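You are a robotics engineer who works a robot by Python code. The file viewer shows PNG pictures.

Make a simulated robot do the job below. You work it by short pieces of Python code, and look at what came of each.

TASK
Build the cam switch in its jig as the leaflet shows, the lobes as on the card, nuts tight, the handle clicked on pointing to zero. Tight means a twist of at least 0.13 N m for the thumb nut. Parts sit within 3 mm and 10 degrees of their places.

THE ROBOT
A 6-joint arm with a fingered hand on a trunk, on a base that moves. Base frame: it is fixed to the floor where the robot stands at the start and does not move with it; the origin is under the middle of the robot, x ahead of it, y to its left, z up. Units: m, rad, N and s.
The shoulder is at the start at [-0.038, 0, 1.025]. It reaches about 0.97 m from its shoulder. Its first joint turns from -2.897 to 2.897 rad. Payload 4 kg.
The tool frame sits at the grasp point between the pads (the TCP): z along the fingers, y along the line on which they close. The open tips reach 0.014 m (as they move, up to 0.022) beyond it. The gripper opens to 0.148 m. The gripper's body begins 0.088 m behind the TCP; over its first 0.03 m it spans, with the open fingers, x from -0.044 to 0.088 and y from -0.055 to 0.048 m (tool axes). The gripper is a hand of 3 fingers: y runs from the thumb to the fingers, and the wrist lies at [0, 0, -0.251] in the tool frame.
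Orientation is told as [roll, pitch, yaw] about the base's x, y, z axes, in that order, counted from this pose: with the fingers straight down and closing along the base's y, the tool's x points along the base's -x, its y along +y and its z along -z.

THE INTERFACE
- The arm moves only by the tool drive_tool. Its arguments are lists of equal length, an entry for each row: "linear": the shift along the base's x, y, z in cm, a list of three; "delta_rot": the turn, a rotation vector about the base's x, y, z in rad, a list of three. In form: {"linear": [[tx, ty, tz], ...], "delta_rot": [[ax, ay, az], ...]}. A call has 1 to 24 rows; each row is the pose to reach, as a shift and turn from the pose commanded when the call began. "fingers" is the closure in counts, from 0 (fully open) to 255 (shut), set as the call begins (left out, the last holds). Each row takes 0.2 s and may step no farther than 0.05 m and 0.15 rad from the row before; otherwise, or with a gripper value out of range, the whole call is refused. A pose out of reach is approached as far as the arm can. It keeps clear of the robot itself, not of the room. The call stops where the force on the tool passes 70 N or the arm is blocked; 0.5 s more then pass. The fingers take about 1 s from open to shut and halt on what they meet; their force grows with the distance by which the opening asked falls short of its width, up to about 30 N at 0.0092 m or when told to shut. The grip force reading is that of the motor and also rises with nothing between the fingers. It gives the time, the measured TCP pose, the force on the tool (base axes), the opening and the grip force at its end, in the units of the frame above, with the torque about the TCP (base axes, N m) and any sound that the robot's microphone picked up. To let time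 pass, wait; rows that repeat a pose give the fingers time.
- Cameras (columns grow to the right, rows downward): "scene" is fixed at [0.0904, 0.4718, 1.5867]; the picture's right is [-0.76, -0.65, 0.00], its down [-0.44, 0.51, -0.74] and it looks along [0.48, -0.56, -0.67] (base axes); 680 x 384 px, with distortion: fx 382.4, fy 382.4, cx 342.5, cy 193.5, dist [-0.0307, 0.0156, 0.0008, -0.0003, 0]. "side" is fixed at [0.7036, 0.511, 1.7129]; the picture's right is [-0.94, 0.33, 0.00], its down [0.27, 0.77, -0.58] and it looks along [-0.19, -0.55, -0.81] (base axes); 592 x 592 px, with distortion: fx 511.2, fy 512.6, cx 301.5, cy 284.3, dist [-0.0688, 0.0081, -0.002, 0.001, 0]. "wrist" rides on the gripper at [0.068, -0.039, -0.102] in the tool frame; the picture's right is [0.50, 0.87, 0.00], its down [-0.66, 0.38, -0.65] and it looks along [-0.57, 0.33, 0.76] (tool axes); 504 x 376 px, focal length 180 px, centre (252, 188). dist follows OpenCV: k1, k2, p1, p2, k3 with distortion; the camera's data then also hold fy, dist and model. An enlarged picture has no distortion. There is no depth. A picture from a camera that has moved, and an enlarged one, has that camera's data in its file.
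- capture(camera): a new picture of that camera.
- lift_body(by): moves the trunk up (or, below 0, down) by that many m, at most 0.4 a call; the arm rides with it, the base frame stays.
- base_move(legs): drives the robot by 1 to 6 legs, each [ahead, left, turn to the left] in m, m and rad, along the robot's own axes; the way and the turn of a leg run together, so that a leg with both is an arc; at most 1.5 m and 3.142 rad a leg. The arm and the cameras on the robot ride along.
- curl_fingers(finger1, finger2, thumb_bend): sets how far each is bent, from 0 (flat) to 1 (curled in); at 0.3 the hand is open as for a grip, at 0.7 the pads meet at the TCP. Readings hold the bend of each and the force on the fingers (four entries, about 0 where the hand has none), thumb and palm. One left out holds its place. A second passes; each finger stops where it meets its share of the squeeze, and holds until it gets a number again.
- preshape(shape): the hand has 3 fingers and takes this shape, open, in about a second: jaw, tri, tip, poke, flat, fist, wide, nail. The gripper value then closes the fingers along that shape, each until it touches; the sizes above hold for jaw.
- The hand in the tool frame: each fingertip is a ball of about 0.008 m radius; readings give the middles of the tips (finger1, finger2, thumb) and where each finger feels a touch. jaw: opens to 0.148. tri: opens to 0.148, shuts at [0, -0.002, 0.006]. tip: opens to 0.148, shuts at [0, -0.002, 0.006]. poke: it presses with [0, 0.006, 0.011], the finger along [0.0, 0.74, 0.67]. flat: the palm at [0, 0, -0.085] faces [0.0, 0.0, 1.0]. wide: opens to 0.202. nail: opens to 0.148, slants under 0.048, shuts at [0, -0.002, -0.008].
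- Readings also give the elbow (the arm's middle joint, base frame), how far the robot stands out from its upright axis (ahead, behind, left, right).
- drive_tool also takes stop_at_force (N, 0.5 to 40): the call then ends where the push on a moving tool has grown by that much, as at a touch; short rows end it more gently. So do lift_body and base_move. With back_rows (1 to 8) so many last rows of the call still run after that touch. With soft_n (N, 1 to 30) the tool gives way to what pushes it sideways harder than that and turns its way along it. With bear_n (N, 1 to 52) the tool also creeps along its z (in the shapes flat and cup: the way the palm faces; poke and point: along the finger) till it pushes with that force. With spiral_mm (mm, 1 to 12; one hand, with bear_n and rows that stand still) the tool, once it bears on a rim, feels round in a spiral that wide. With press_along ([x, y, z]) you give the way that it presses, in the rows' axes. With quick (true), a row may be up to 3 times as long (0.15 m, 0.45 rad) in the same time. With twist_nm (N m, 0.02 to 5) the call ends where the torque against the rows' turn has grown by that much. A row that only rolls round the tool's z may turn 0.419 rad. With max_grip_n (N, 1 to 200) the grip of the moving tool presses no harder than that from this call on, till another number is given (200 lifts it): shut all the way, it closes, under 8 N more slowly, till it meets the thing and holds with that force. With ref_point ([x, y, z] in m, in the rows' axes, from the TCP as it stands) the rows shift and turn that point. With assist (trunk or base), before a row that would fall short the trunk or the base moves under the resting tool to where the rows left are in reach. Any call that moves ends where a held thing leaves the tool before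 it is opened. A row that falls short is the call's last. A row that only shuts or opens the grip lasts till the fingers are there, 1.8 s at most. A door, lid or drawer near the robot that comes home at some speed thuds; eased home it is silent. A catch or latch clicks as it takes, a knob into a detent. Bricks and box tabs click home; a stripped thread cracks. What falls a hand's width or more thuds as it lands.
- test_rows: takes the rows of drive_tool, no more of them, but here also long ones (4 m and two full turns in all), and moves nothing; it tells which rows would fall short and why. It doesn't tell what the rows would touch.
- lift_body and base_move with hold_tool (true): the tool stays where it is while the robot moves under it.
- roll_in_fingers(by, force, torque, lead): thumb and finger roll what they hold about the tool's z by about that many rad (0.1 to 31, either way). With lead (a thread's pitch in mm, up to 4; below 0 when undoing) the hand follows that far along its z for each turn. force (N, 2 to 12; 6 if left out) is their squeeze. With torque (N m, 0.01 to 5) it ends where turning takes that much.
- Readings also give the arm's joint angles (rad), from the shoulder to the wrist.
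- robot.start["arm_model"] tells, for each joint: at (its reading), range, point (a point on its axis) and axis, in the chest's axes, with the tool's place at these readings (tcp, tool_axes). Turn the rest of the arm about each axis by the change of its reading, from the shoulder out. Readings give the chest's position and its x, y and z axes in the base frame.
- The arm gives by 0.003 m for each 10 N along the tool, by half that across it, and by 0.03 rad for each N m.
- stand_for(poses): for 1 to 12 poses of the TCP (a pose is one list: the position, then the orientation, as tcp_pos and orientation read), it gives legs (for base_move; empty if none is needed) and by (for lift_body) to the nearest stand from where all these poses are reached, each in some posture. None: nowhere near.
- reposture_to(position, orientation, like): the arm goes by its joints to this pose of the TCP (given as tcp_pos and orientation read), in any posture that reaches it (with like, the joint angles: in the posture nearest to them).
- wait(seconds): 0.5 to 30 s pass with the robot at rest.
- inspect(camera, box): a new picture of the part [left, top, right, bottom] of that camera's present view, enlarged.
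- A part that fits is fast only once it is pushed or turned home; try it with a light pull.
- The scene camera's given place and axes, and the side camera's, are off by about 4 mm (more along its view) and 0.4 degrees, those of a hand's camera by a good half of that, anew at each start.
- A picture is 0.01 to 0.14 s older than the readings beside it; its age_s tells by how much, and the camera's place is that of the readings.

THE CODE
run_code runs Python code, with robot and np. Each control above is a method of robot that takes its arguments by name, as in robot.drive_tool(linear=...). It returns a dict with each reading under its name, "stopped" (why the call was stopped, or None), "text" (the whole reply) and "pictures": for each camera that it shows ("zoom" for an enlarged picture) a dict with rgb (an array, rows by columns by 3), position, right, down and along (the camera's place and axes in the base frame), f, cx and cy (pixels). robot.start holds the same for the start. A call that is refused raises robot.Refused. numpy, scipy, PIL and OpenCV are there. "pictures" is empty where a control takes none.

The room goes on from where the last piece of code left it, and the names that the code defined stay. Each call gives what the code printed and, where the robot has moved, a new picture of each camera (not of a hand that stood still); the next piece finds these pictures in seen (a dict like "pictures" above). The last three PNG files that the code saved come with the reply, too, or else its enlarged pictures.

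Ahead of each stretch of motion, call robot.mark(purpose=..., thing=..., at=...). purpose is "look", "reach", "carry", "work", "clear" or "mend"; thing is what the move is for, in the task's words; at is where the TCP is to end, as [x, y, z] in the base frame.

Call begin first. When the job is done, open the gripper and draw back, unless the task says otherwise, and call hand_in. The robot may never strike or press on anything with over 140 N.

Request:
begin()

```text
The code runs in /workdir/runs/start0.
clock: 0.0
tcp_pos: [0.2662, -0.3283, 1.1237]
orientation: [0.0, 0.001, -0.002]
contact_force: [-0.2, -0.7, -0.8]
moment: [0.02, 0.01, 0.01]
grip_width: 0.1479
grip_force: 0.2
shape: jaw
bend: [0.3, 0.3, 0.3]
finger forces: [0.1, 0.0, 0.0, 0.0, 0.0, 0.1]
fingertips: [[0.0714, 0.0407, 0.0057], [-0.0709, 0.0416, 0.0065], [0.0, -0.0818, 0.0062]]
joint angles: [0.953, 0.049, 0.0, 1.553, 0.155, 1.431, -2.538]
elbow: [0.0638, -0.0461, 1.3825]
trunk travel left (down, up): [-0.175, 0.142]
robot x, y, heading: [-0.0033, 0.0004, 0.0]
stands out: [0.349, 0.313, 0.36, 0.419]
chest position: [-0.068, -0.0004, 1.0297]
chest axes: [[0.9823, 0.0, -0.1875], [0.0, 1.0, 0.0], [0.1875, 0.0, 0.9823]]
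at 0 s; pictures: scene, wrist, side
```

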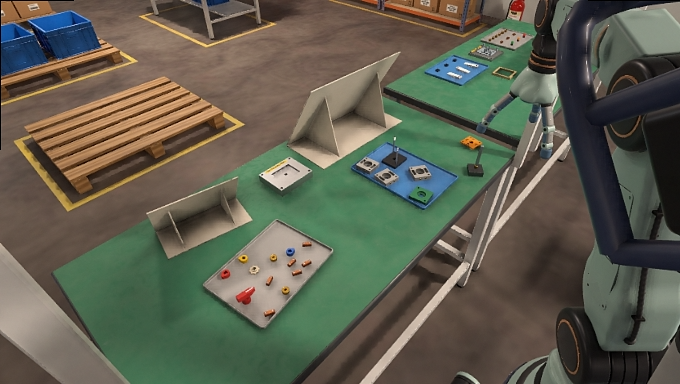

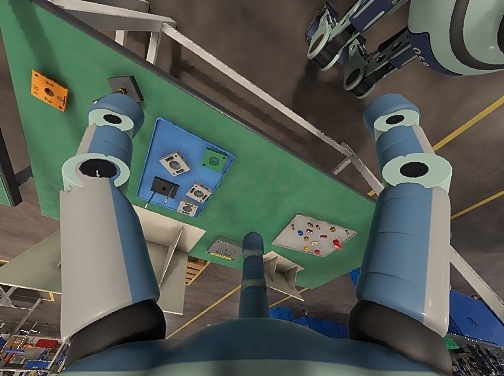

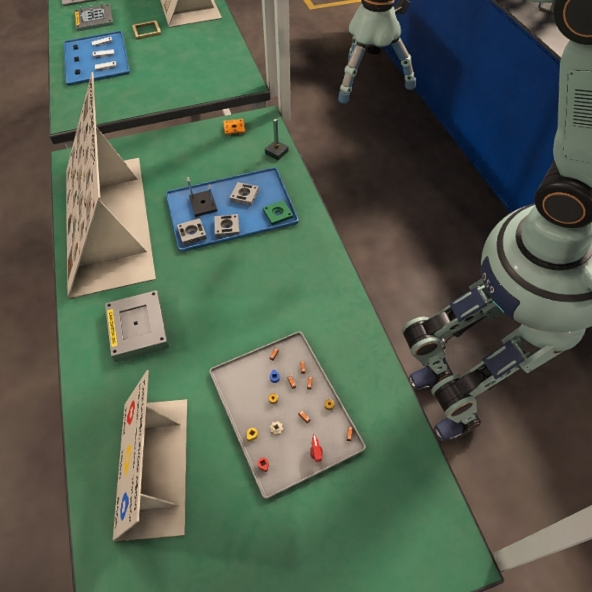

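```python
print(robot.start.keys())
for k,v in robot.start['pictures'].items():
    print(k,{kk:(vv if kk!='rgb' else vv.shape) for kk,vv in v.items()})
print(robot.start['arm_model'])
r=robot.inspect(camera='side',box=[30,60,190,310])
r2=robot.inspect(camera='side',box=[80,360,200,550])
print(r['text'])
print({kk:(vv if kk!='rgb' else vv.shape) for kk,vv in r['pictures']['zoom'].items()})
```

```text
dict_keys(['stopped', 'text', 'clock', 'tcp_pos', 'orientation', 'contact_force', 'moment', 'grip_width', 'grip_force', 'shape', 'bend', 'finger forces', 'fingertips', 'joint angles', 'elbow', 'trunk travel left (down, up)', 'robot x, y, heading', 'stands out', 'chest position', 'chest axes', 'pictures', 'arm_model'])
scene {'position': array([0.0904, 0.4718, 1.5867]), 'right': array([-0.7563, -0.6542,  0.    ]), 'down': array([-0.441 ,  0.5099, -0.7386]), 'along': array([ 0.4832, -0.5586, -0.6742]), 'f': 382.4, 'cx': 342.5, 'cy': 193.5, 'fy': 382.4, 'dist': array([-0.0307,  0.0156,  0.0008, -0.0003,  0.    ]), 'model': 'radial', 'age_s': 0.023, 'rgb': (384, 680, 3)}
wrist {'position': array([ 0.198 , -0.3688,  1.2248]), 'right': array([-4.990e-01,  8.667e-01, -2.000e-04]), 'down': array([0.6559, 0.3778, 0.6535]), 'along': array([ 0.5664,  0.3259, -0.7569]), 'f': 179.9, 'cx': 252.0, 'cy': 188.0, 'age_s': 0.043, 'rgb': (376, 504, 3)}
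side {'position': array([0.7036, 0.511 , 1.7129]), 'right': array([-0.9438,  0.3306,  0.    ]), 'down': array([ 0.2681,  0.7655, -0.5849]), 'along': array([-0.1934, -0.552 , -0.8111]), 'f': 511.2, 'cx': 301.5, 'cy': 284.3, 'fy': 512.6, 'dist': array([-0.0688,  0.0081, -0.002 ,  0.001 ,  0.    ]), 'model': 'radial', 'age_s': 0.036, 'rgb': (592, 592, 3)}
{'at': [0.95295, 0.04817, 0.0, 1.55369, 0.15533, 1.431, -2.53701], 'range': [[-2.86234, 2.86234], [-1.46608, 2.05949], [0.0, 0.0], [0.03491, 2.56563], [-2.86234, 2.86234], [-2.00713, 2.00713], [-3.00197, 3.00197]], 'point': [[0.03, 0.0, -0.1675], [0.03, 0.0, 0.0], [0.0331, -0.0044, 0.1122], [0.0624, -0.0456, 0.3721], [0.1271, -0.1367, 0.4067], [0.2632, -0.3282, 0.3994], [0.2764, -0.3282, 0.3307]], 'axis': [[0.0, 0.0, -1.0], [0.8151, 0.5793, 0.0], [0.0, 0.0, 0.0], [0.8151, 0.5793, 0.0], [0.579, -0.8147, -0.031], [0.8081, 0.5684, 0.1546], [0.1879, 0.0, -0.9822]], 'slides': [False, False, False, False, False, False, False], 'tcp': [0.3103, -0.3282, 0.1532], 'tool_axes': [[-0.9822, -0.0001, -0.1879], [-0.0001, 1.0, -0.0001], [0.1879, 0.0, -0.9822]]}
2.30 times; it has an f, cx and cy of its own
{'position': array([0.7036, 0.511 , 1.7129]), 'right': array([-0.9438,  0.3306,  0.    ]), 'down': array([ 0.2681,  0.7655, -0.5849]), 'along': array([-0.1934, -0.552 , -0.8111]), 'f': 1177.2, 'cx': 748.2, 'cy': 530.9, 'age_s': 0.036, 'rgb': (592, 592, 3)}
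at 0 s; pictures: 002_zoom.png, 003_zoom.png
```

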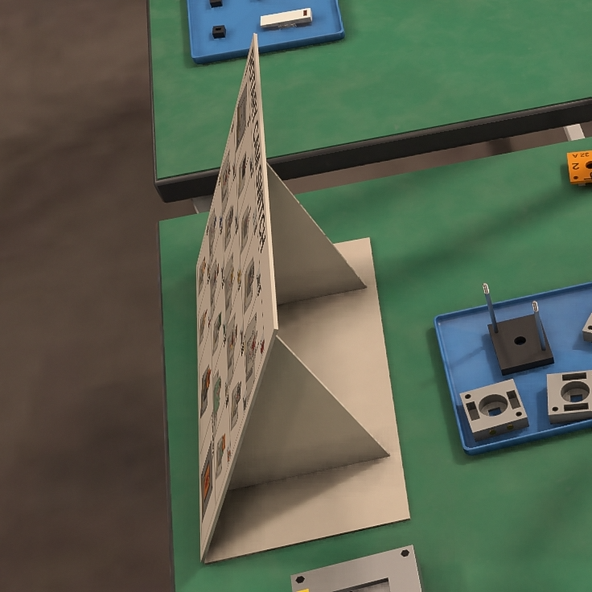

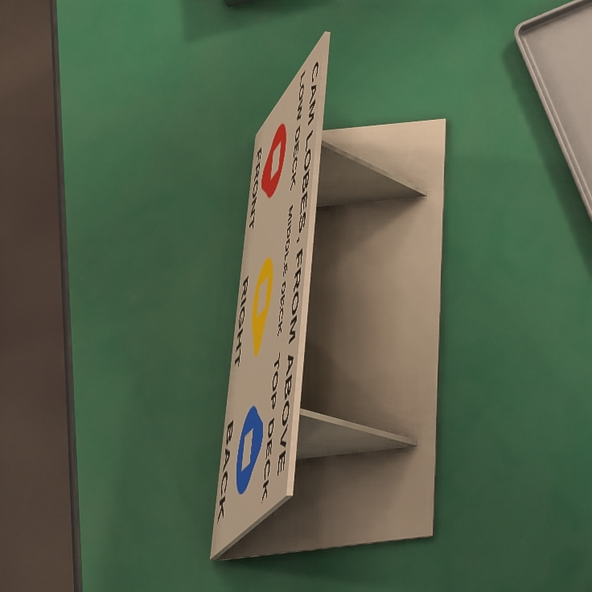

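```python
import cv2
from PIL import Image
def zoom(cam,box):
    return robot.inspect(camera=cam,box=[int(b) for b in box])['pictures']['zoom']
def ray(p,u,v):
    if 'dist' in p and p.get('dist') is not None:
        K=np.array([[p['f'],0,p['cx']],[0,p.get('fy',p['f']),p['cy']],[0,0,1]])
        x,y=cv2.undistortPoints(np.array([[[u,v]]],float),K,np.array(p['dist']))[0,0]
    else:
        x=(u-p['cx'])/p['f']; y=(v-p['cy'])/p.get('fy',p['f'])
    d=p['along']+x*p['right']+y*p['down']
    return np.array(p['position']),d/np.linalg.norm(d)
def proj(p,P):
    P=np.atleast_2d(np.array(P,float))-p['position']
    c=np.stack([P@p['right'],P@p['down'],P@p['along']],-1)
    x=c[:,0]/c[:,2];y=c[:,1]/c[:,2]
    if 'dist' in p and p.get('dist') is not None:
        k1,k2,p1,p2,k3=p['dist'];r2=x*x+y*y
        k=1+k1*r2+k2*r2*r2+k3*r2**3
        x,y=x*k+2*p1*x*y+p2*(r2+2*x*x),y*k+p1*(r2+2*y*y)+2*p2*x*y
    return np.stack([p['f']*x+p['cx'],p.get('fy',p['f'])*y+p['cy']],-1)
def onz(p,u,v,z):
    o,d=ray(p,u,v);return o+d*(z-o[2])/d[2]
def tri(*obs):
    A=np.zeros((3,3));b=np.zeros(3);R=[]
    for p,u,v in obs:
        o,d=ray(p,u,v);M=np.eye(3)-np.outer(d,d);A+=M;b+=M@o;R.append((o,M))
    X=np.linalg.solve(A,b)
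    return X,[float(np.linalg.norm(M@(X-o))) for o,M in R]
def save(name,a): Image.fromarray(np.asarray(a).astype(np.uint8)).save(name)
S0=robot.start['pictures']['side'];C0=robot.start['pictures']['scene'];W0=robot.start['pictures']['wrist']
za=zoom('side',[36,65,134,163]);zb=zoom('side',[36,135,134,233]);zc=zoom('side',[36,205,134,303])
print(za['f'],zb['f'])
```

```text
2889.3 2926.6
at 0 s; pictures: 004_zoom.png, 005_zoom.png, 006_zoom.png
```

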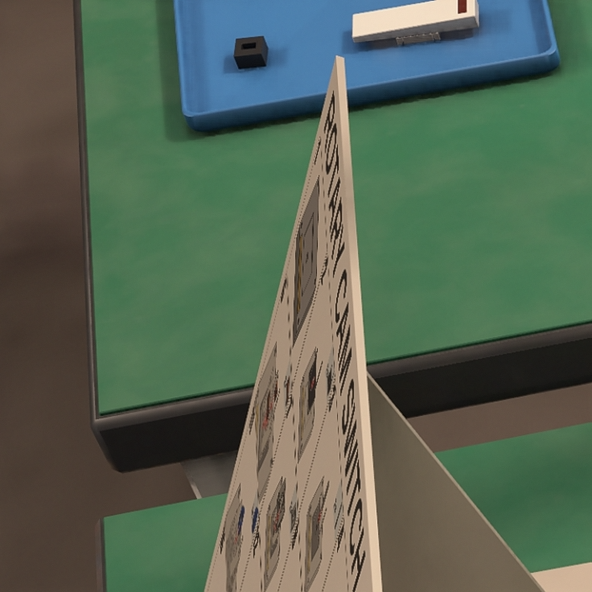

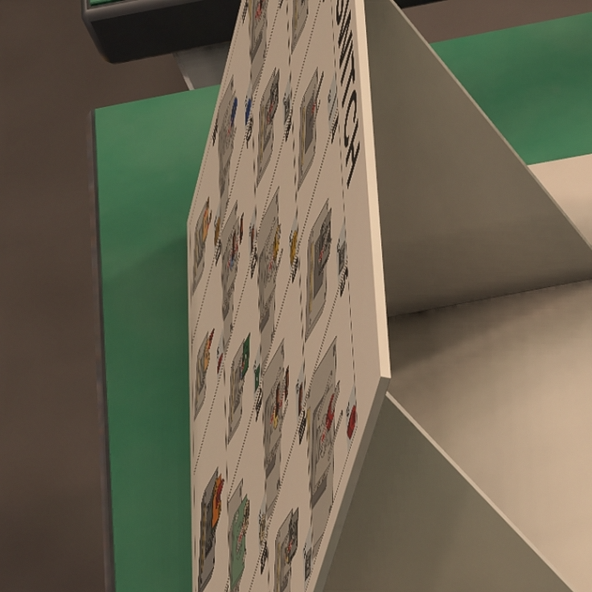

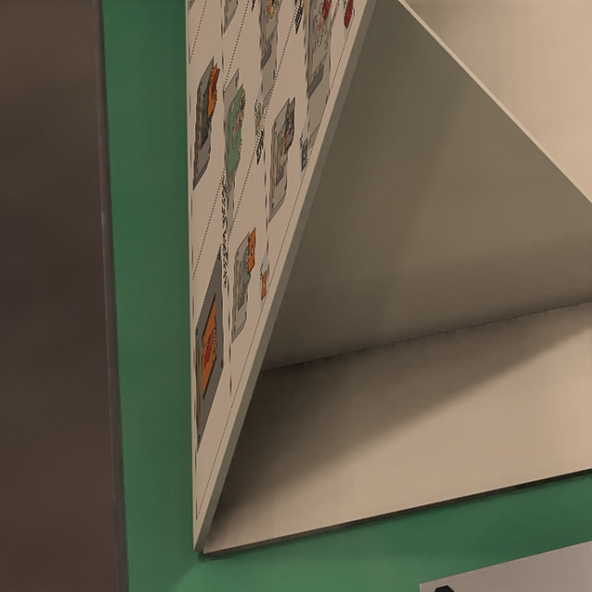

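```python
def toN(p,u,v): return np.array([(u-p['cx'])/p['f'],(v-p['cy'])/p['f']])
cs=np.array([toN(za,336,57),toN(zb,380,377),toN(zc,194,548),toN(zb,188,222)])
W,H=1400,1100
Hm=cv2.getPerspectiveTransform(np.float32([[0,0],[W,0],[W,H],[0,H]]),np.float32(cs))
acc=np.zeros((H,W,3));wt=np.zeros((H,W,1))
zs=[za,zb,zc]
for box in ([40,100,138,198],[41,170,139,268],[37,120,135,218],[38,150,136,248],[39,185,137,283],[42,83,140,181]):
    zs.append(zoom('side',box))
for z in zs:
    K=np.array([[z['f'],0,z['cx']],[0,z['f'],z['cy']],[0,0,1]])
    im=cv2.warpPerspective(z['rgb'],K@Hm,(W,H),flags=cv2.INTER_CUBIC|cv2.WARP_INVERSE_MAP).astype(float)
    m=cv2.warpPerspective(np.ones(z['rgb'].shape[:2],np.float32),K@Hm,(W,H),flags=cv2.INTER_LINEAR|cv2.WARP_INVERSE_MAP)[...,None]>0.999
    acc+=im*m;wt+=m
out=np.clip(acc/np.maximum(wt,1)*1.4,0,255)
save('leaf.png',out)
```

```text
at 0 s; pictures: leaf.png
```

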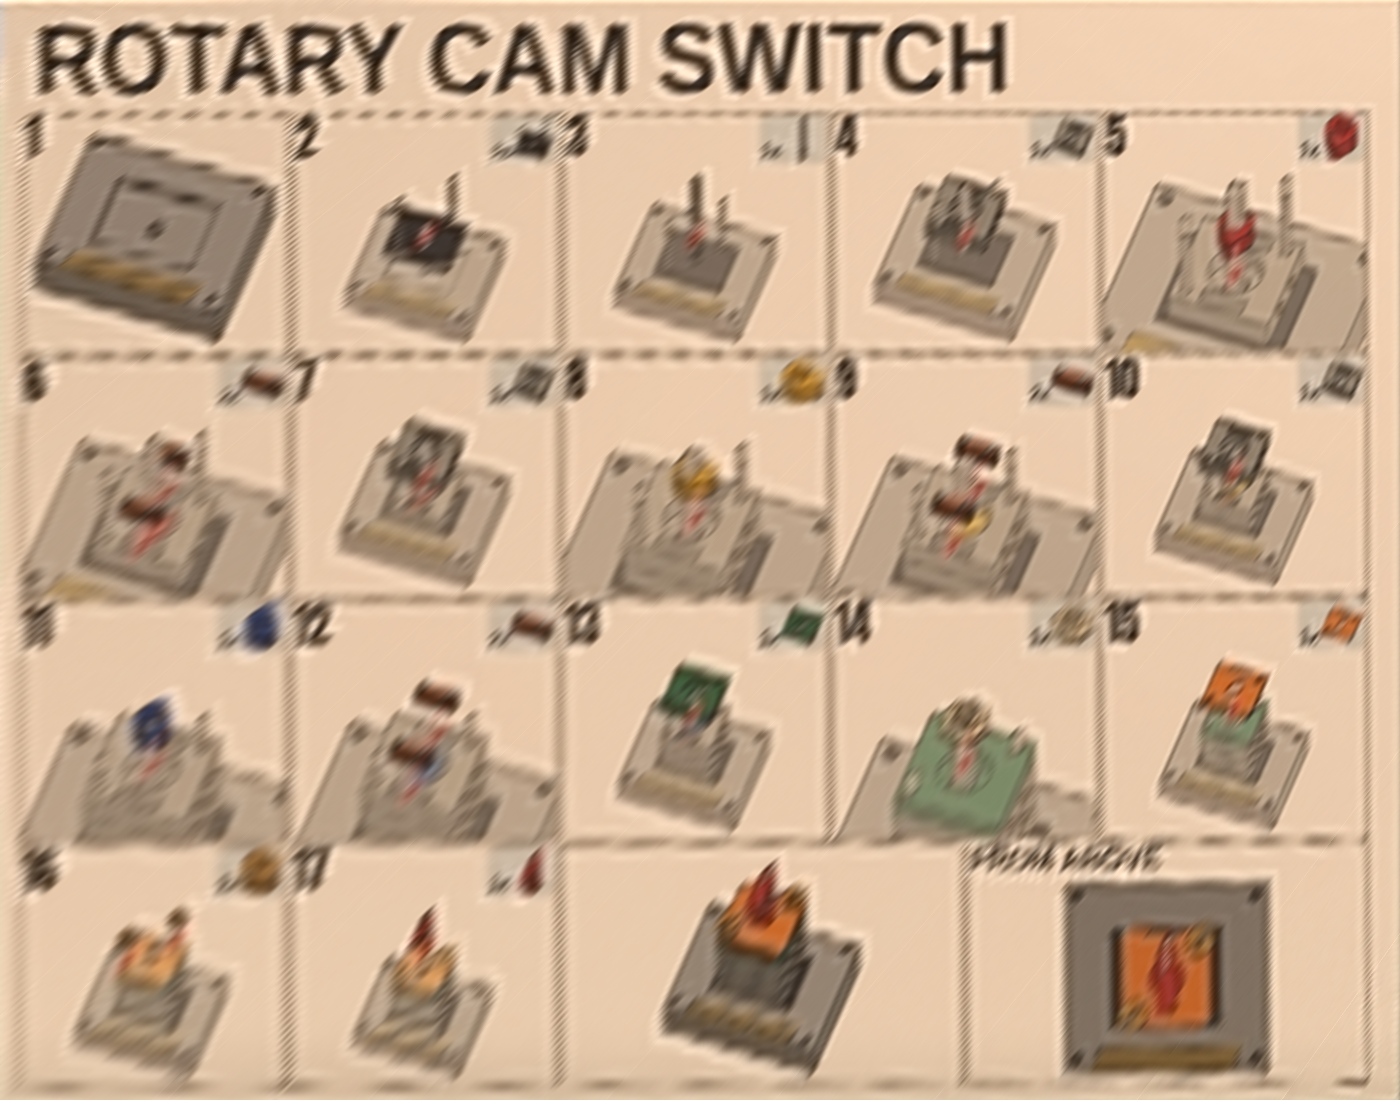

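```python
z1=zoom('side',[88,275,186,373]);z2=zoom('side',[160,160,258,258]);z3=zoom('side',[210,155,308,253])
```

```text
at 0 s; pictures: 013_zoom.png, 014_zoom.png, 015_zoom.png
```

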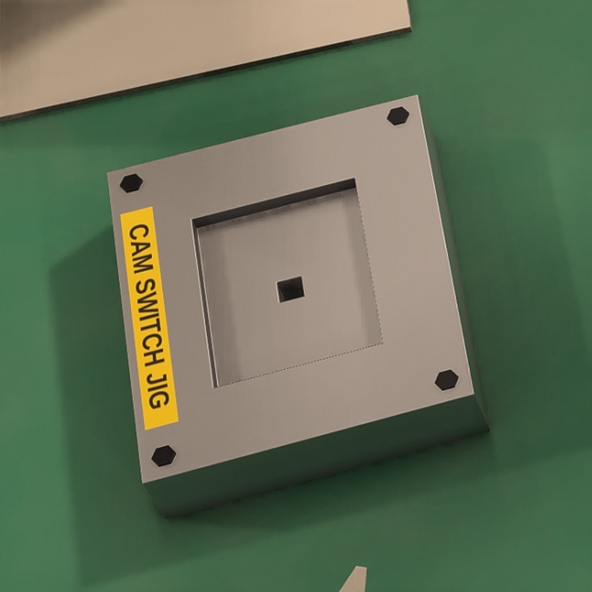

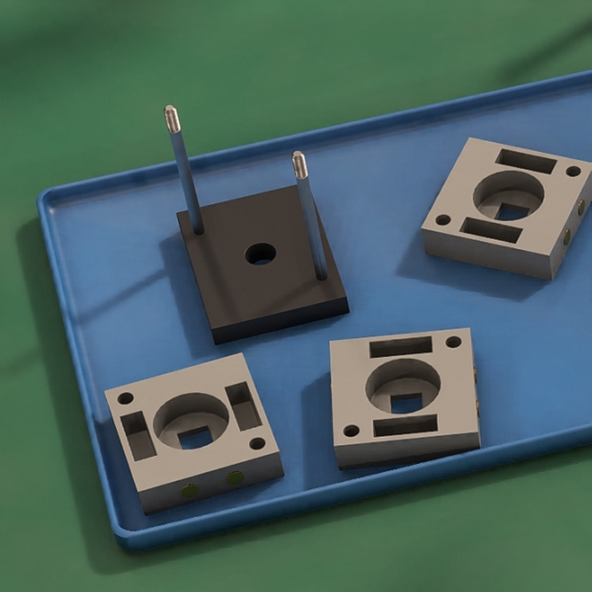

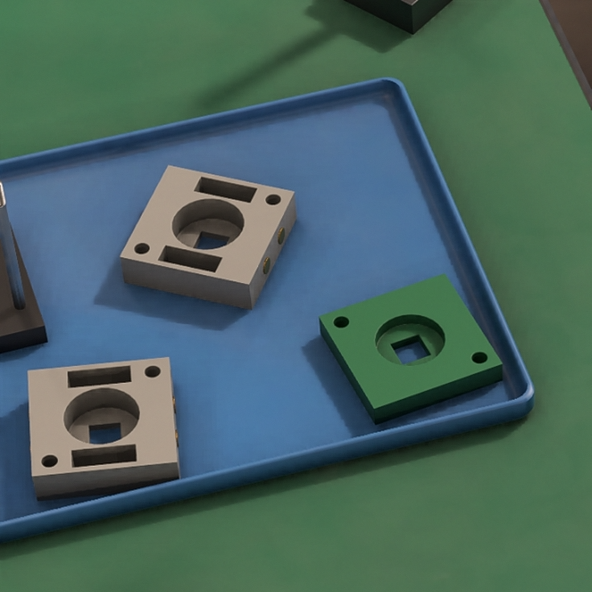

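```python
z4=zoom('side',[205,90,303,188]);z5=zoom('side',[250,335,348,433]);z6=zoom('side',[235,385,365,495])
```

```text
at 0 s; pictures: 016_zoom.png, 017_zoom.png, 018_zoom.png
```

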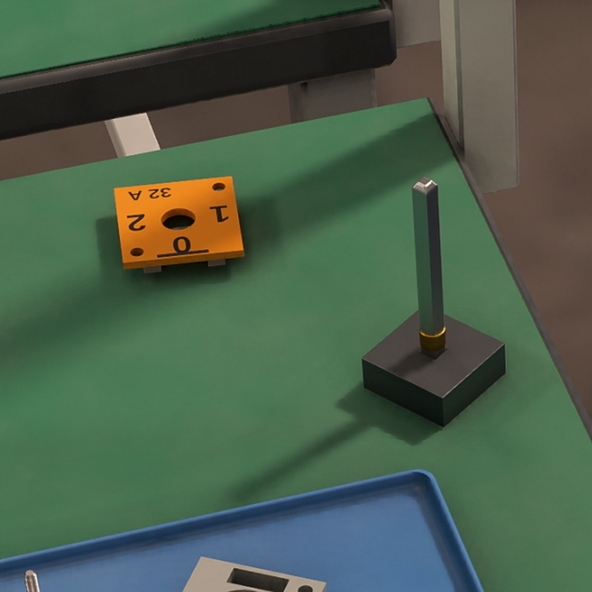

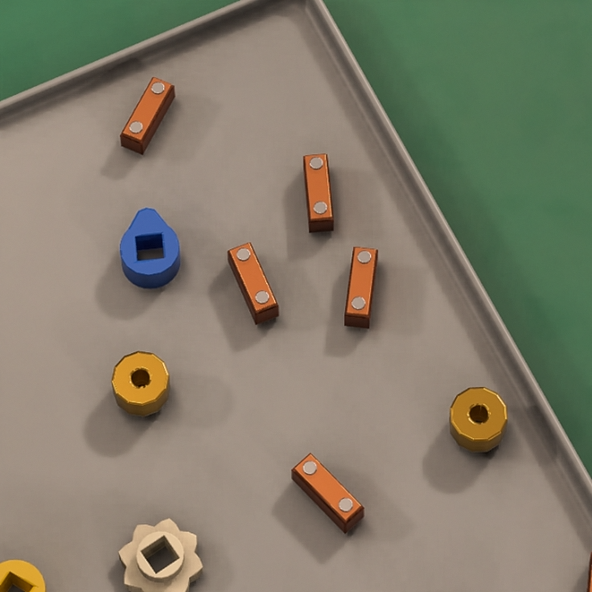

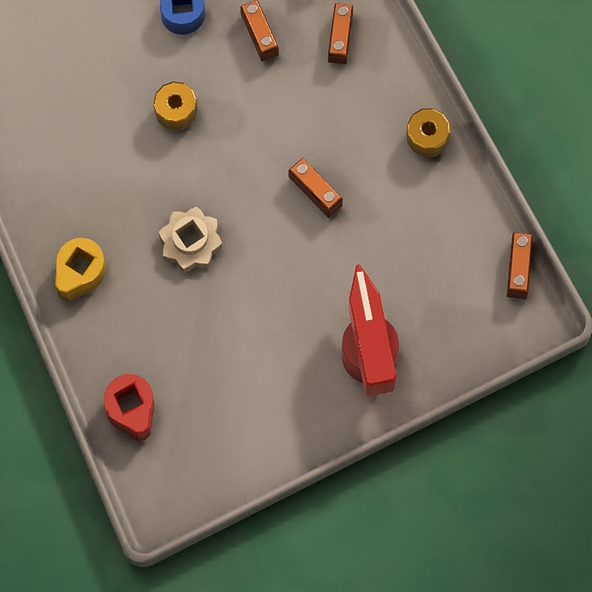

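```python
c1=zoom('scene',[230,140,343,204]);c2=zoom('scene',[345,130,465,215]);c3=zoom('scene',[420,120,533,184])
```

```text
at 0 s; pictures: 019_zoom.png, 020_zoom.png, 021_zoom.png
```

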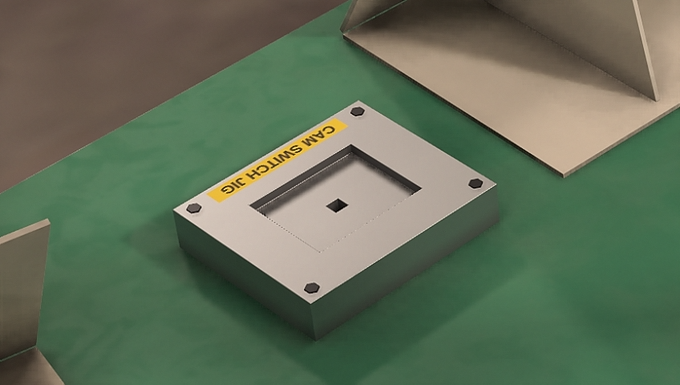

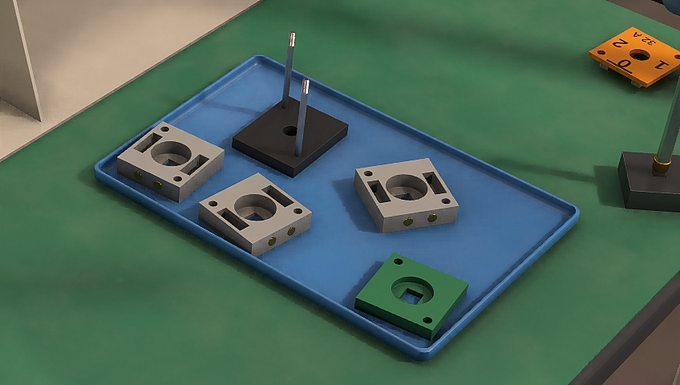

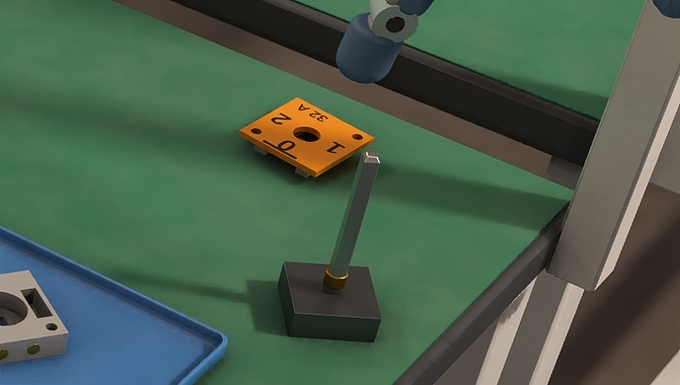

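```python
c4=zoom('scene',[225,230,338,294]);c5=zoom('scene',[200,255,313,330]);w1=zoom('wrist',[130,110,250,230])
pts={'jigA':((z1,108,173),(c1,358,101)),'jigB':((z1,417,96),(c1,496,186)),'jigC':((z1,474,395),(c1,312,302)),'jigD':((z1,142,484),(c1,173,210)),
'jigC_bot':((z1,490,430),(c1,316,340)),
'pockA':((z1,192,219),(c1,351,144)),'pockB':((z1,355,178),(c1,421,188)),'pockC':((z1,382,343),(c1,321,252)),'pockD':((z1,214,388),(c1,250,205)),
'stud1':((z2,170,108),(c2,293,34)),'stud2':((z2,298,154),(c2,306,81)),
'shafttop':((z4,425,183),(c3,372,156)),
'dial1':((z4,114,187),(c3,298,97)),'dial2':((z4,233,177),(c3,375,138)),'dial3':((z4,244,251),(c3,317,171)),'dial4':((z4,123,263),(c3,240,130)),
}
for k,v in pts.items():
    X,e=tri(*v);print(k,X.round(4),np.round(e,4))
```

```text
jigA [ 0.9021 -0.1936  0.8108] [0.0004 0.0004]
jigB [ 0.7908 -0.1901  0.811 ] [0.0007 0.0007]
jigC [ 0.7939 -0.059   0.8128] [0.0009 0.0009]
jigD [ 0.906  -0.0626  0.8106] [0.0003 0.0003]
jigC_bot [ 0.7936 -0.0585  0.7877] [0.0003 0.0003]
pockA [ 0.876  -0.1636  0.8111] [0.0002 0.0002]
pockB [ 0.8179 -0.1605  0.813 ] [0.0003 0.0003]
pockC [ 0.8203 -0.09    0.8118] [0.0002 0.0002]
pockD [ 0.878  -0.0919  0.8109] [0.0003 0.0003]
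stud1 [ 0.6566 -0.4512  0.8676] [0.0021 0.0021]
stud2 [ 0.6142 -0.4067  0.869 ] [0.0021 0.0021]
shafttop [ 0.4011 -0.5565  0.8961] [0.0022 0.0022]
dial1 [ 0.5075 -0.7294  0.7993] [0.0026 0.0026]
dial2 [ 0.4513 -0.7179  0.7998] [0.0022 0.0022]
dial3 [ 0.4615 -0.6615  0.8007] [0.0017 0.0017]
dial4 [ 0.5174 -0.6732  0.7991] [0.0021 0.0021]
at 0 s; pictures: 022_zoom.png, 023_zoom.png, 024_zoom.png
```

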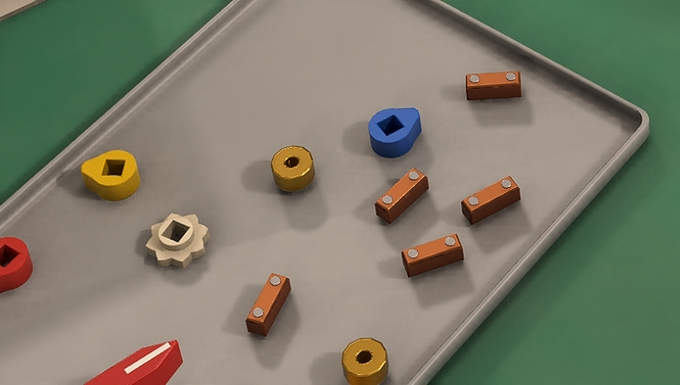

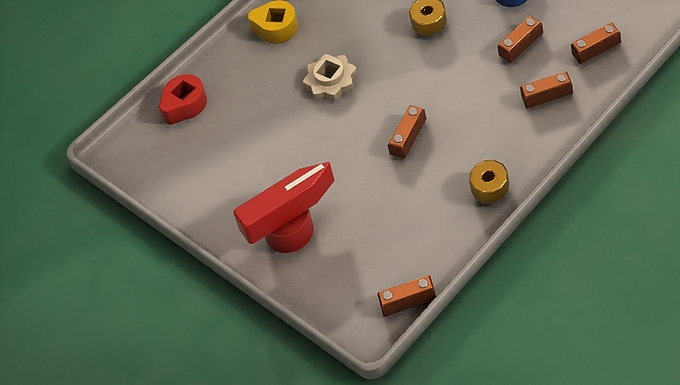

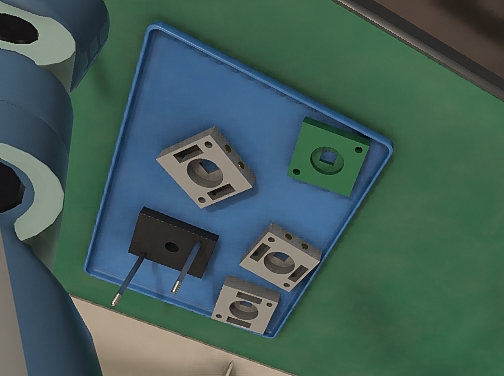

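```python
c6=zoom('scene',[275,40,415,180]);c7=zoom('scene',[140,165,270,265])
for n,(u,v) in {'farR':(279,108),'nearR':(503,582),'farL':(52,152),'nearL':(77,590),'mid':(400,362)}.items():
    print(n,onz(S0,u,v,0.787).round(3))
print('feet',onz(S0,410,380,0.03).round(3),onz(S0,436,432,0.03).round(3))
for pose in ([0.85,-0.126,0.83,0,0,0],[0.4,-0.556,0.88,0,0,0],[0.48,-0.69,0.8,0,0,0],[0.55,0.25,0.8,0,0,0]):
    print(pose,robot.stand_for(poses=[pose])['text'])
```

```text
farR [ 0.332 -0.754  0.787]
nearR [0.372 0.547 0.787]
farL [ 0.995 -0.783  0.787]
nearL [1.024 0.333 0.787]
mid [0.359 0.129 0.787]
feet [ 0.074 -0.106  0.03 ] [0.076 0.098 0.03 ]
[0.85, -0.126, 0.83, 0, 0, 0] legs: [[0.225, -0.075, 0.0]]
by: 0.1
[0.4, -0.556, 0.88, 0, 0, 0] legs: [[0.075, -0.15, 0.0]]
by: 0.0
[0.48, -0.69, 0.8, 0, 0, 0] legs: [[0.225, -0.225, 0.0]]
by: 0.0
[0.55, 0.25, 0.8, 0, 0, 0] legs: [[0.075, 0.0, 0.0]]
by: 0.0
at 0 s; pictures: scene, wrist, side, 025_zoom.png, 026_zoom.png
```

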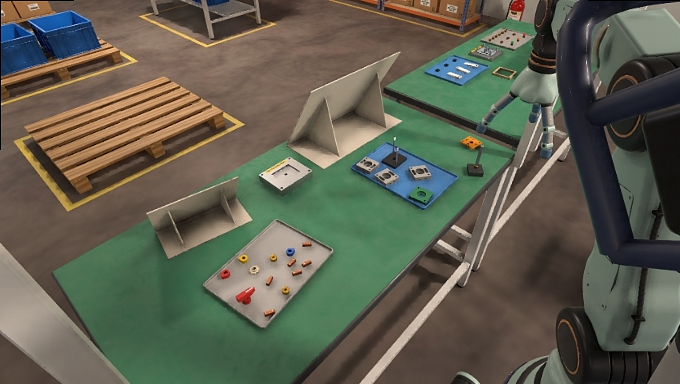

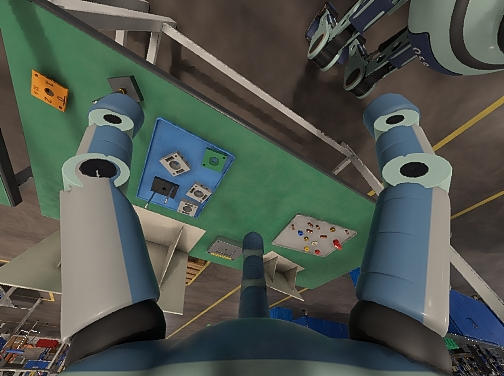

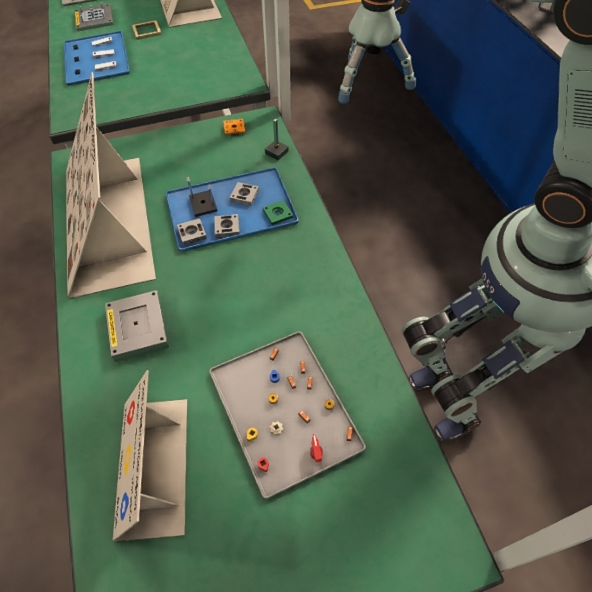

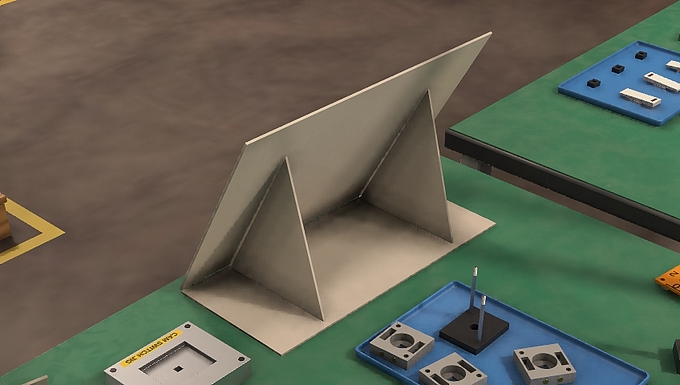

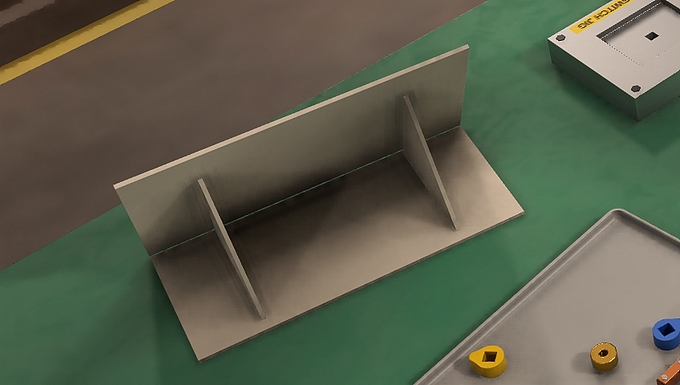

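```python
zcard=zoom('side',[80,360,200,550])
for k,v in {'leafTL':((za,340,57),(c6,491,33)),'leafTR':((zb,385,377),(c6,245,143)),'leafBR':((zc,198,552),(c6,181,291)),
 'cardT1':((zcard,328,33),(c7,467,45)),'cardT2':((zcard,290,496),(c7,116,185)),'cardB':((zcard,433,536),(c7,199,359)),'cardB2':((zcard,445,120),(c7,523,211))}.items():
    X,e=tri(*v);print(k,X.round(4),np.round(e,4))
print(onz(c6,281,355,0.789),onz(c6,495,224,0.789),onz(zb,188,222,0.79))
def ortho(p,cx,cy,z,half=0.05,n=600,grid=0.01,gain=1.0):
    # top view: image up = +x, image left = +y
    s=np.linspace(half,-half,n)
    X,Y=np.meshgrid(cx+s,cy+s,indexing='ij')
    uv=proj(p,np.stack([X.ravel(),Y.ravel(),np.full(n*n,z)],-1)).reshape(n,n,2).astype(np.float32)
    im=cv2.remap(p['rgb'],uv[...,0],uv[...,1],cv2.INTER_CUBIC)
    im=np.clip(im.astype(float)*gain,0,255).astype(np.uint8)
    if grid:
        for g in np.arange(np.ceil((cx-half)/grid)*grid,cx+half,grid):
            r=int(round((cx+half-g)/(2*half)*(n-1)));cv2.line(im,(0,r),(8,r),(255,255,0),1);cv2.putText(im,'%.3f'%g,(10,r+4),0,0.35,(255,255,0),1)
        for g in np.arange(np.ceil((cy-half)/grid)*grid,cy+half,grid):
            c=int(round((cy+half-g)/(2*half)*(n-1)));cv2.line(im,(c,0),(c,8),(255,255,0),1);cv2.putText(im,'%.2f'%g,(c-14,20),0,0.35,(255,255,0),1)
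    return im
save('a.png',np.hstack([ortho(z1,0.848,-0.126,0.811,0.075,gain=1.3),ortho(c1,0.848,-0.126,0.811,0.075,gain=1.3)]))
save('b.png',np.hstack([ortho(z2,0.63,-0.39,0.803,0.1,800,0.02,gain=1.5),ortho(c2,0.63,-0.39,0.803,0.1,800,0.02,gain=1.5)]))
```

```text
leafTL [ 0.8073 -0.6708  1.0519] [0.003 0.003]
leafTR [ 0.8326 -0.2434  1.0545] [0.0009 0.0009]
leafBR [ 0.9861 -0.2574  0.7836] [0.0009 0.0009]
cardT1 [0.8237 0.0581 0.9245] [0.001 0.001]
cardT2 [0.8805 0.2928 0.9241] [0.0029 0.0029]
cardB [0.8389 0.3036 0.7924] [0.0025 0.0025]
cardB2 [0.7831 0.068  0.7908] [0.0009 0.0009]
[ 0.78873771 -0.23901971  0.789     ] [ 0.76103197 -0.65807209  0.789     ] [ 0.95975059 -0.6820296   0.79      ]
at 0 s; pictures: a.png, b.png
```

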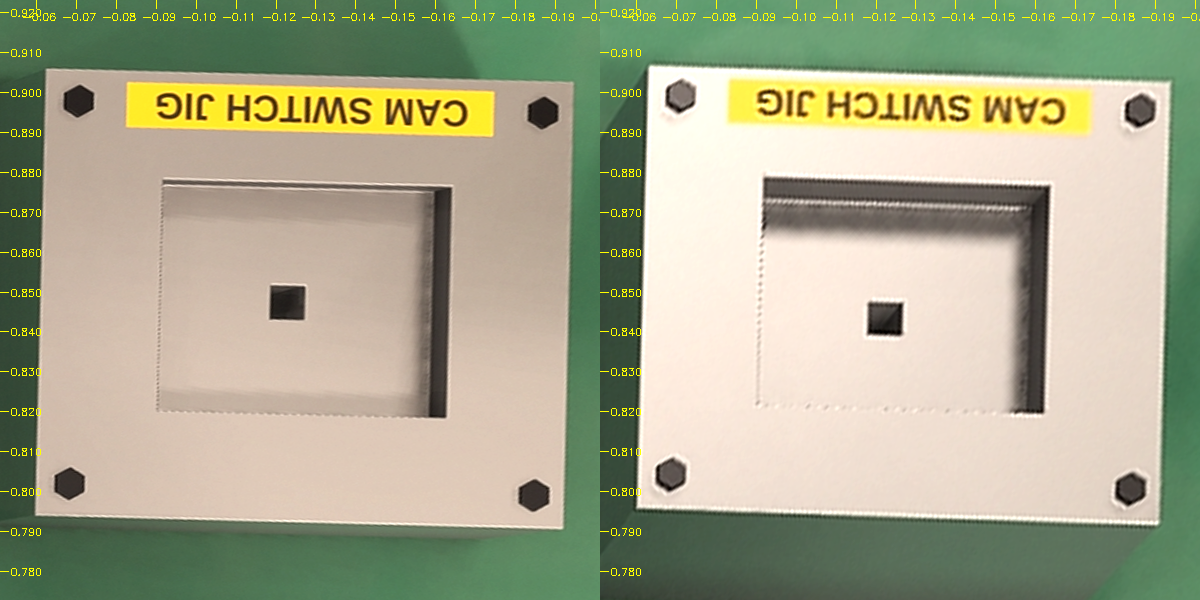

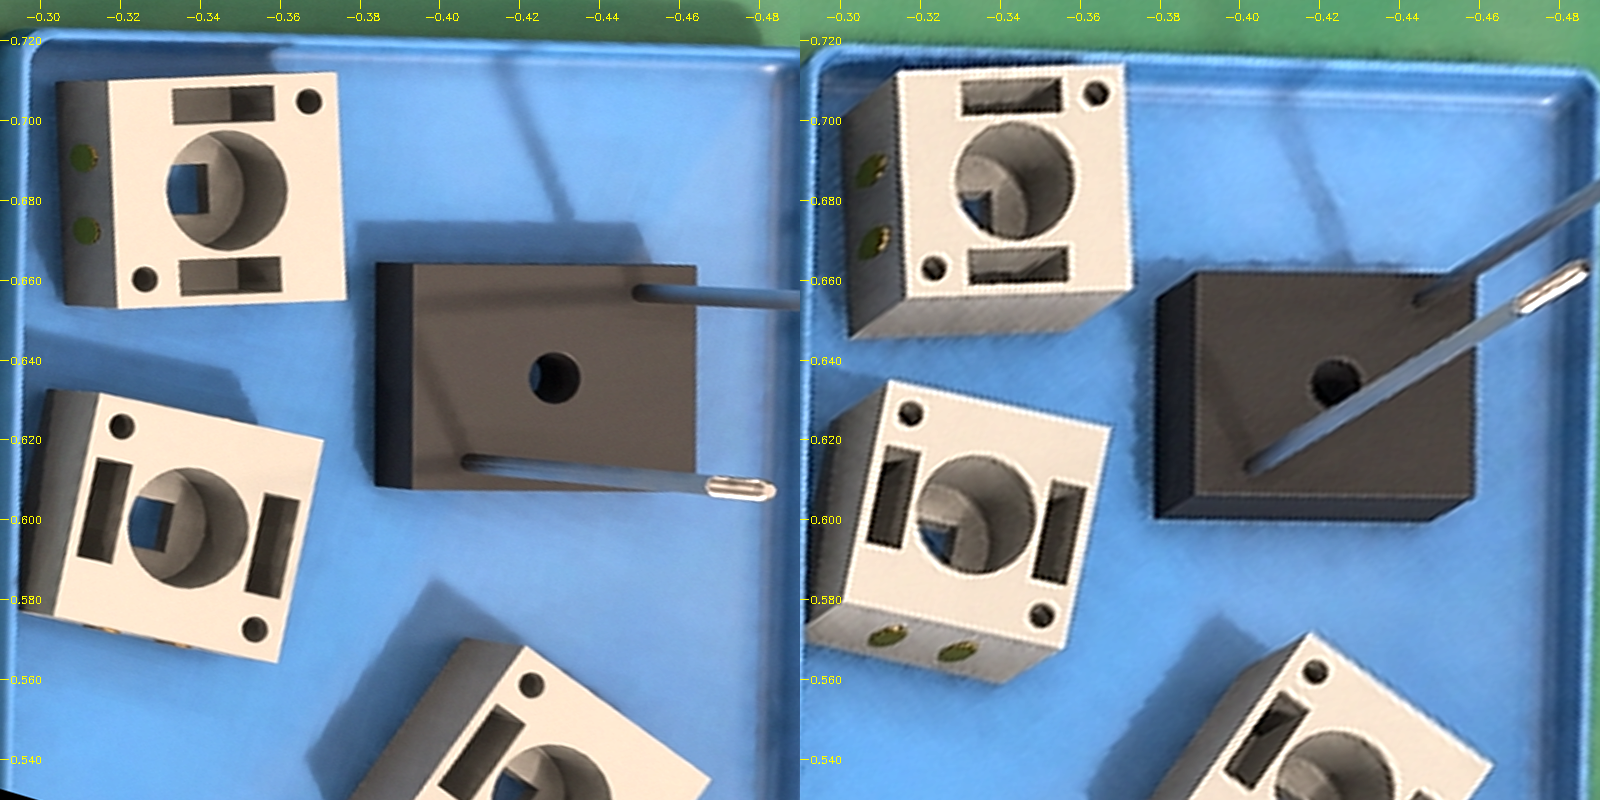

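```python
h1=zoom('side',[320,0,430,110]);h2=zoom('scene',[440,40,610,170]);h3=zoom('scene',[330,150,680,384])
```

```text
at 0 s; pictures: 033_zoom.png, 034_zoom.png, 035_zoom.png
```

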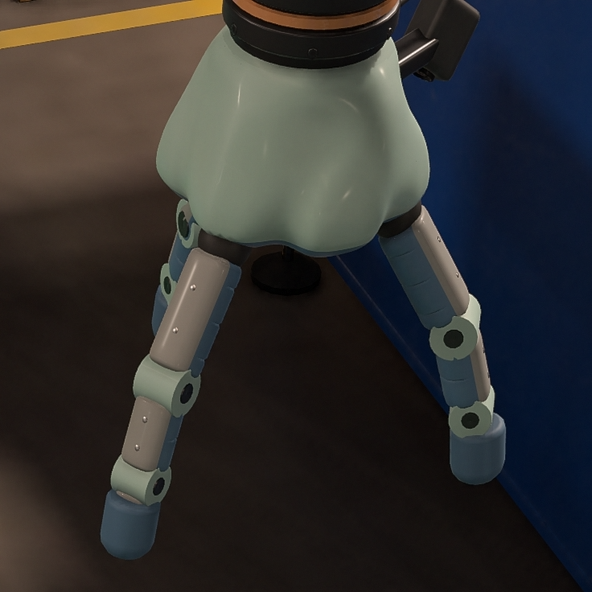

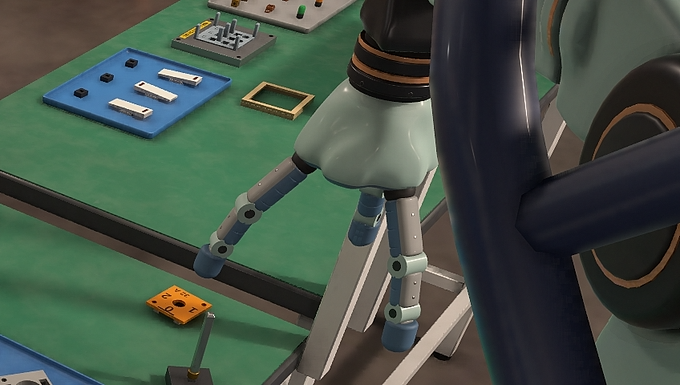

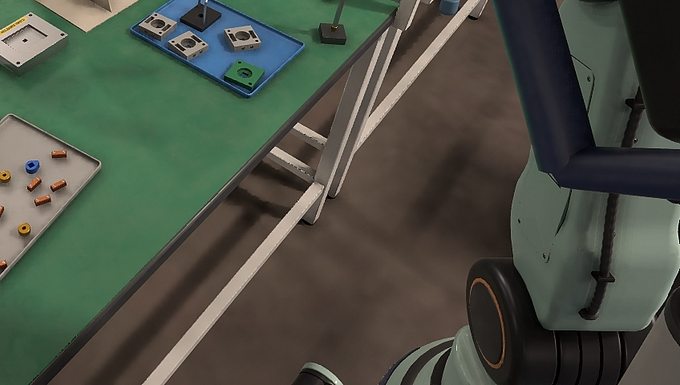

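```python
from scipy.spatial.transform import Rotation as Rot
from scipy.optimize import least_squares
AM=robot.start['arm_model']
R0=np.diag([-1.,1.,-1.])
def Rtool(o): return Rot.from_euler('xyz',o).as_matrix()@R0
def fk(q,chest_p,chest_R):
    p=np.array(AM['tcp'],float);R=np.array(AM['tool_axes']).T
    for i in range(6,-1,-1):
        if i==2: continue
        a=np.array(AM['axis'][i]);a=a/np.linalg.norm(a);o=np.array(AM['point'][i])
        Q=Rot.from_rotvec(a*(q[i]-AM['at'][i])).as_matrix()
        p=o+Q@(p-o);R=Q@R
    return chest_p+chest_R@p,chest_R@R
cp=np.array(robot.start['chest position']);cR=np.array(robot.start['chest axes']).T
print(fk(robot.start['joint angles'],cp,cR))
def ik(P,o,cp,cR,q0):
    Rt=Rtool(o);idx=[0,1,3,4,5,6]
    def f(x):
        q=np.zeros(7);q[idx]=x;p,R=fk(q,cp,cR)
        return np.r_[p-P,0.2*Rot.from_matrix(R@Rt.T).as_rotvec()]
    s=least_squares(f,np.array(q0)[idx]);q=np.zeros(7);q[idx]=s.x
    return q,np.linalg.norm(s.fun)
# max shoulder-wrist distance
for q3 in (0.035,0.2,0.4,0.6,0.8,1.0):
    q=np.array(AM['at']);q[3]=q3;p,R=fk(q,np.zeros(3),np.eye(3));w=p-0.251*R[:,2];print(q3,np.linalg.norm(w-[0.03,0,0]).round(3))
P=[[0.85,-0.126,0.81,0,0,0],[0.85,-0.126,0.97,0,0,0],[0.87,-0.126,0.9,0,0,0],[0.4,-0.556,0.88,0,0,0],[0.484,-0.695,0.8,0,0,0],[0.72,0.27,0.8,0,0,0],[0.44,-0.34,0.8,0,0,0]]
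print(robot.stand_for(poses=P)['text'])
for n,(u,v) in {'red':(263,464),'yellow':(251,433),'blue':(274,376),'star':(277,427),'handle':(316,447),'bridge':(349,433),'nut':(329,404)}.items():
    print(n,onz(S0,u,v,0.797).round(3))
```

```text
(array([ 0.26558891, -0.32888738,  1.1218828 ]), array([[-1.00004583e+00, -1.08244187e-03,  6.16891388e-05],
       [-1.06541684e-03,  9.99999411e-01, -8.30457578e-05],
       [-6.16006239e-05, -1.62546242e-04, -1.00004639e+00]]))
0.035 0.721
0.2 0.724
0.4 0.721
0.6 0.71
0.8 0.693
1.0 0.669
legs: [[0.225, -0.15, 0.0]]
by: 0.1
red [0.68  0.236 0.797]
yellow [0.684 0.174 0.797]
blue [0.609 0.079 0.797]
star [0.635 0.179 0.797]
handle [0.58  0.238 0.797]
bridge [0.514 0.234 0.797]
nut [0.528 0.169 0.797]
at 0 s; pictures: scene, wrist, side
```

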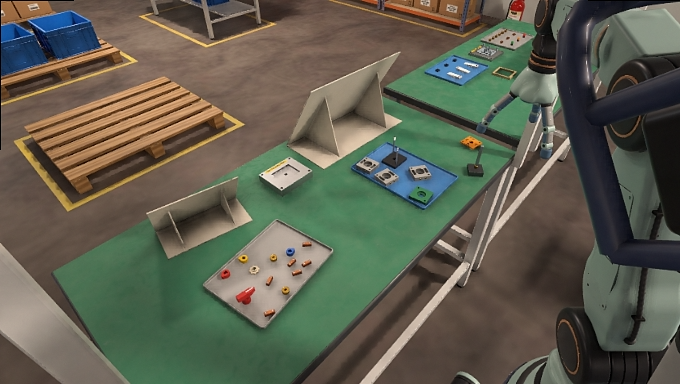

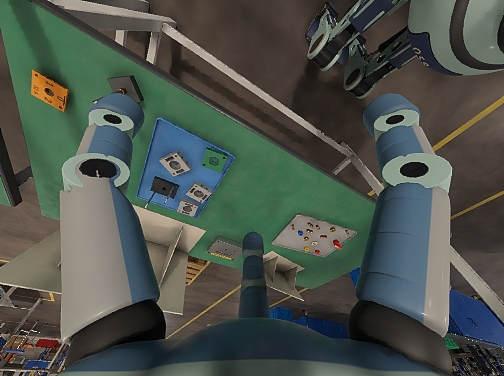

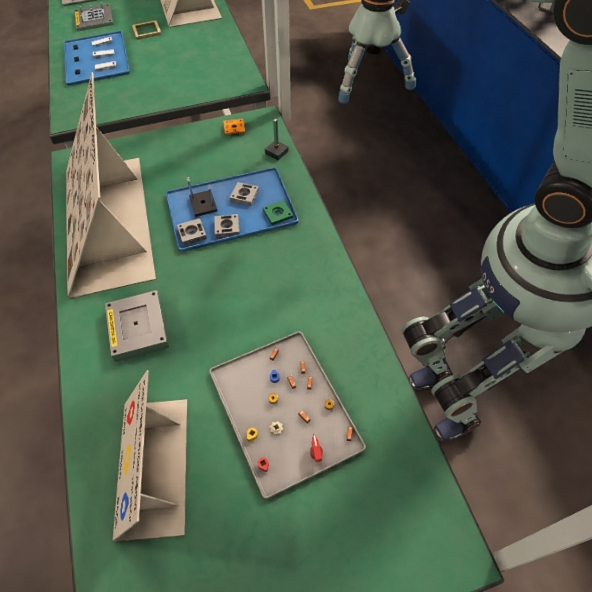

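```python
import os
rng=np.random.default_rng(0)
for i in range(36):
    y0=rng.uniform(70,205);x0=rng.uniform(30,55);s=rng.uniform(97,100)
    zs.append(robot.inspect(camera='side',box=[x0,y0,x0+s,y0+s])['pictures']['zoom'])
W,H=2000,1400
Hm=cv2.getPerspectiveTransform(np.float32([[0,0],[W,0],[W,H],[0,H]]),np.float32(cs))
acc=np.zeros((H,W,3));wt=np.zeros((H,W,1))
for z in zs:
    K=np.array([[z['f'],0,z['cx']],[0,z['f'],z['cy']],[0,0,1]])
    im=cv2.warpPerspective(z['rgb'],K@Hm,(W,H),flags=cv2.INTER_LANCZOS4|cv2.WARP_INVERSE_MAP).astype(float)
    m=cv2.warpPerspective(np.ones(z['rgb'].shape[:2],np.float32),K@Hm,(W,H),flags=cv2.INTER_LINEAR|cv2.WARP_INVERSE_MAP)[...,None]>0.999
    acc+=im*m;wt+=m
out=np.clip(acc/np.maximum(wt,1)*1.4,0,255)
save('leaf1.png',out[130:780,:]);save('leaf2.png',out[750:,:])
```

```text
at 0 s; pictures: leaf1.png, leaf2.png
```

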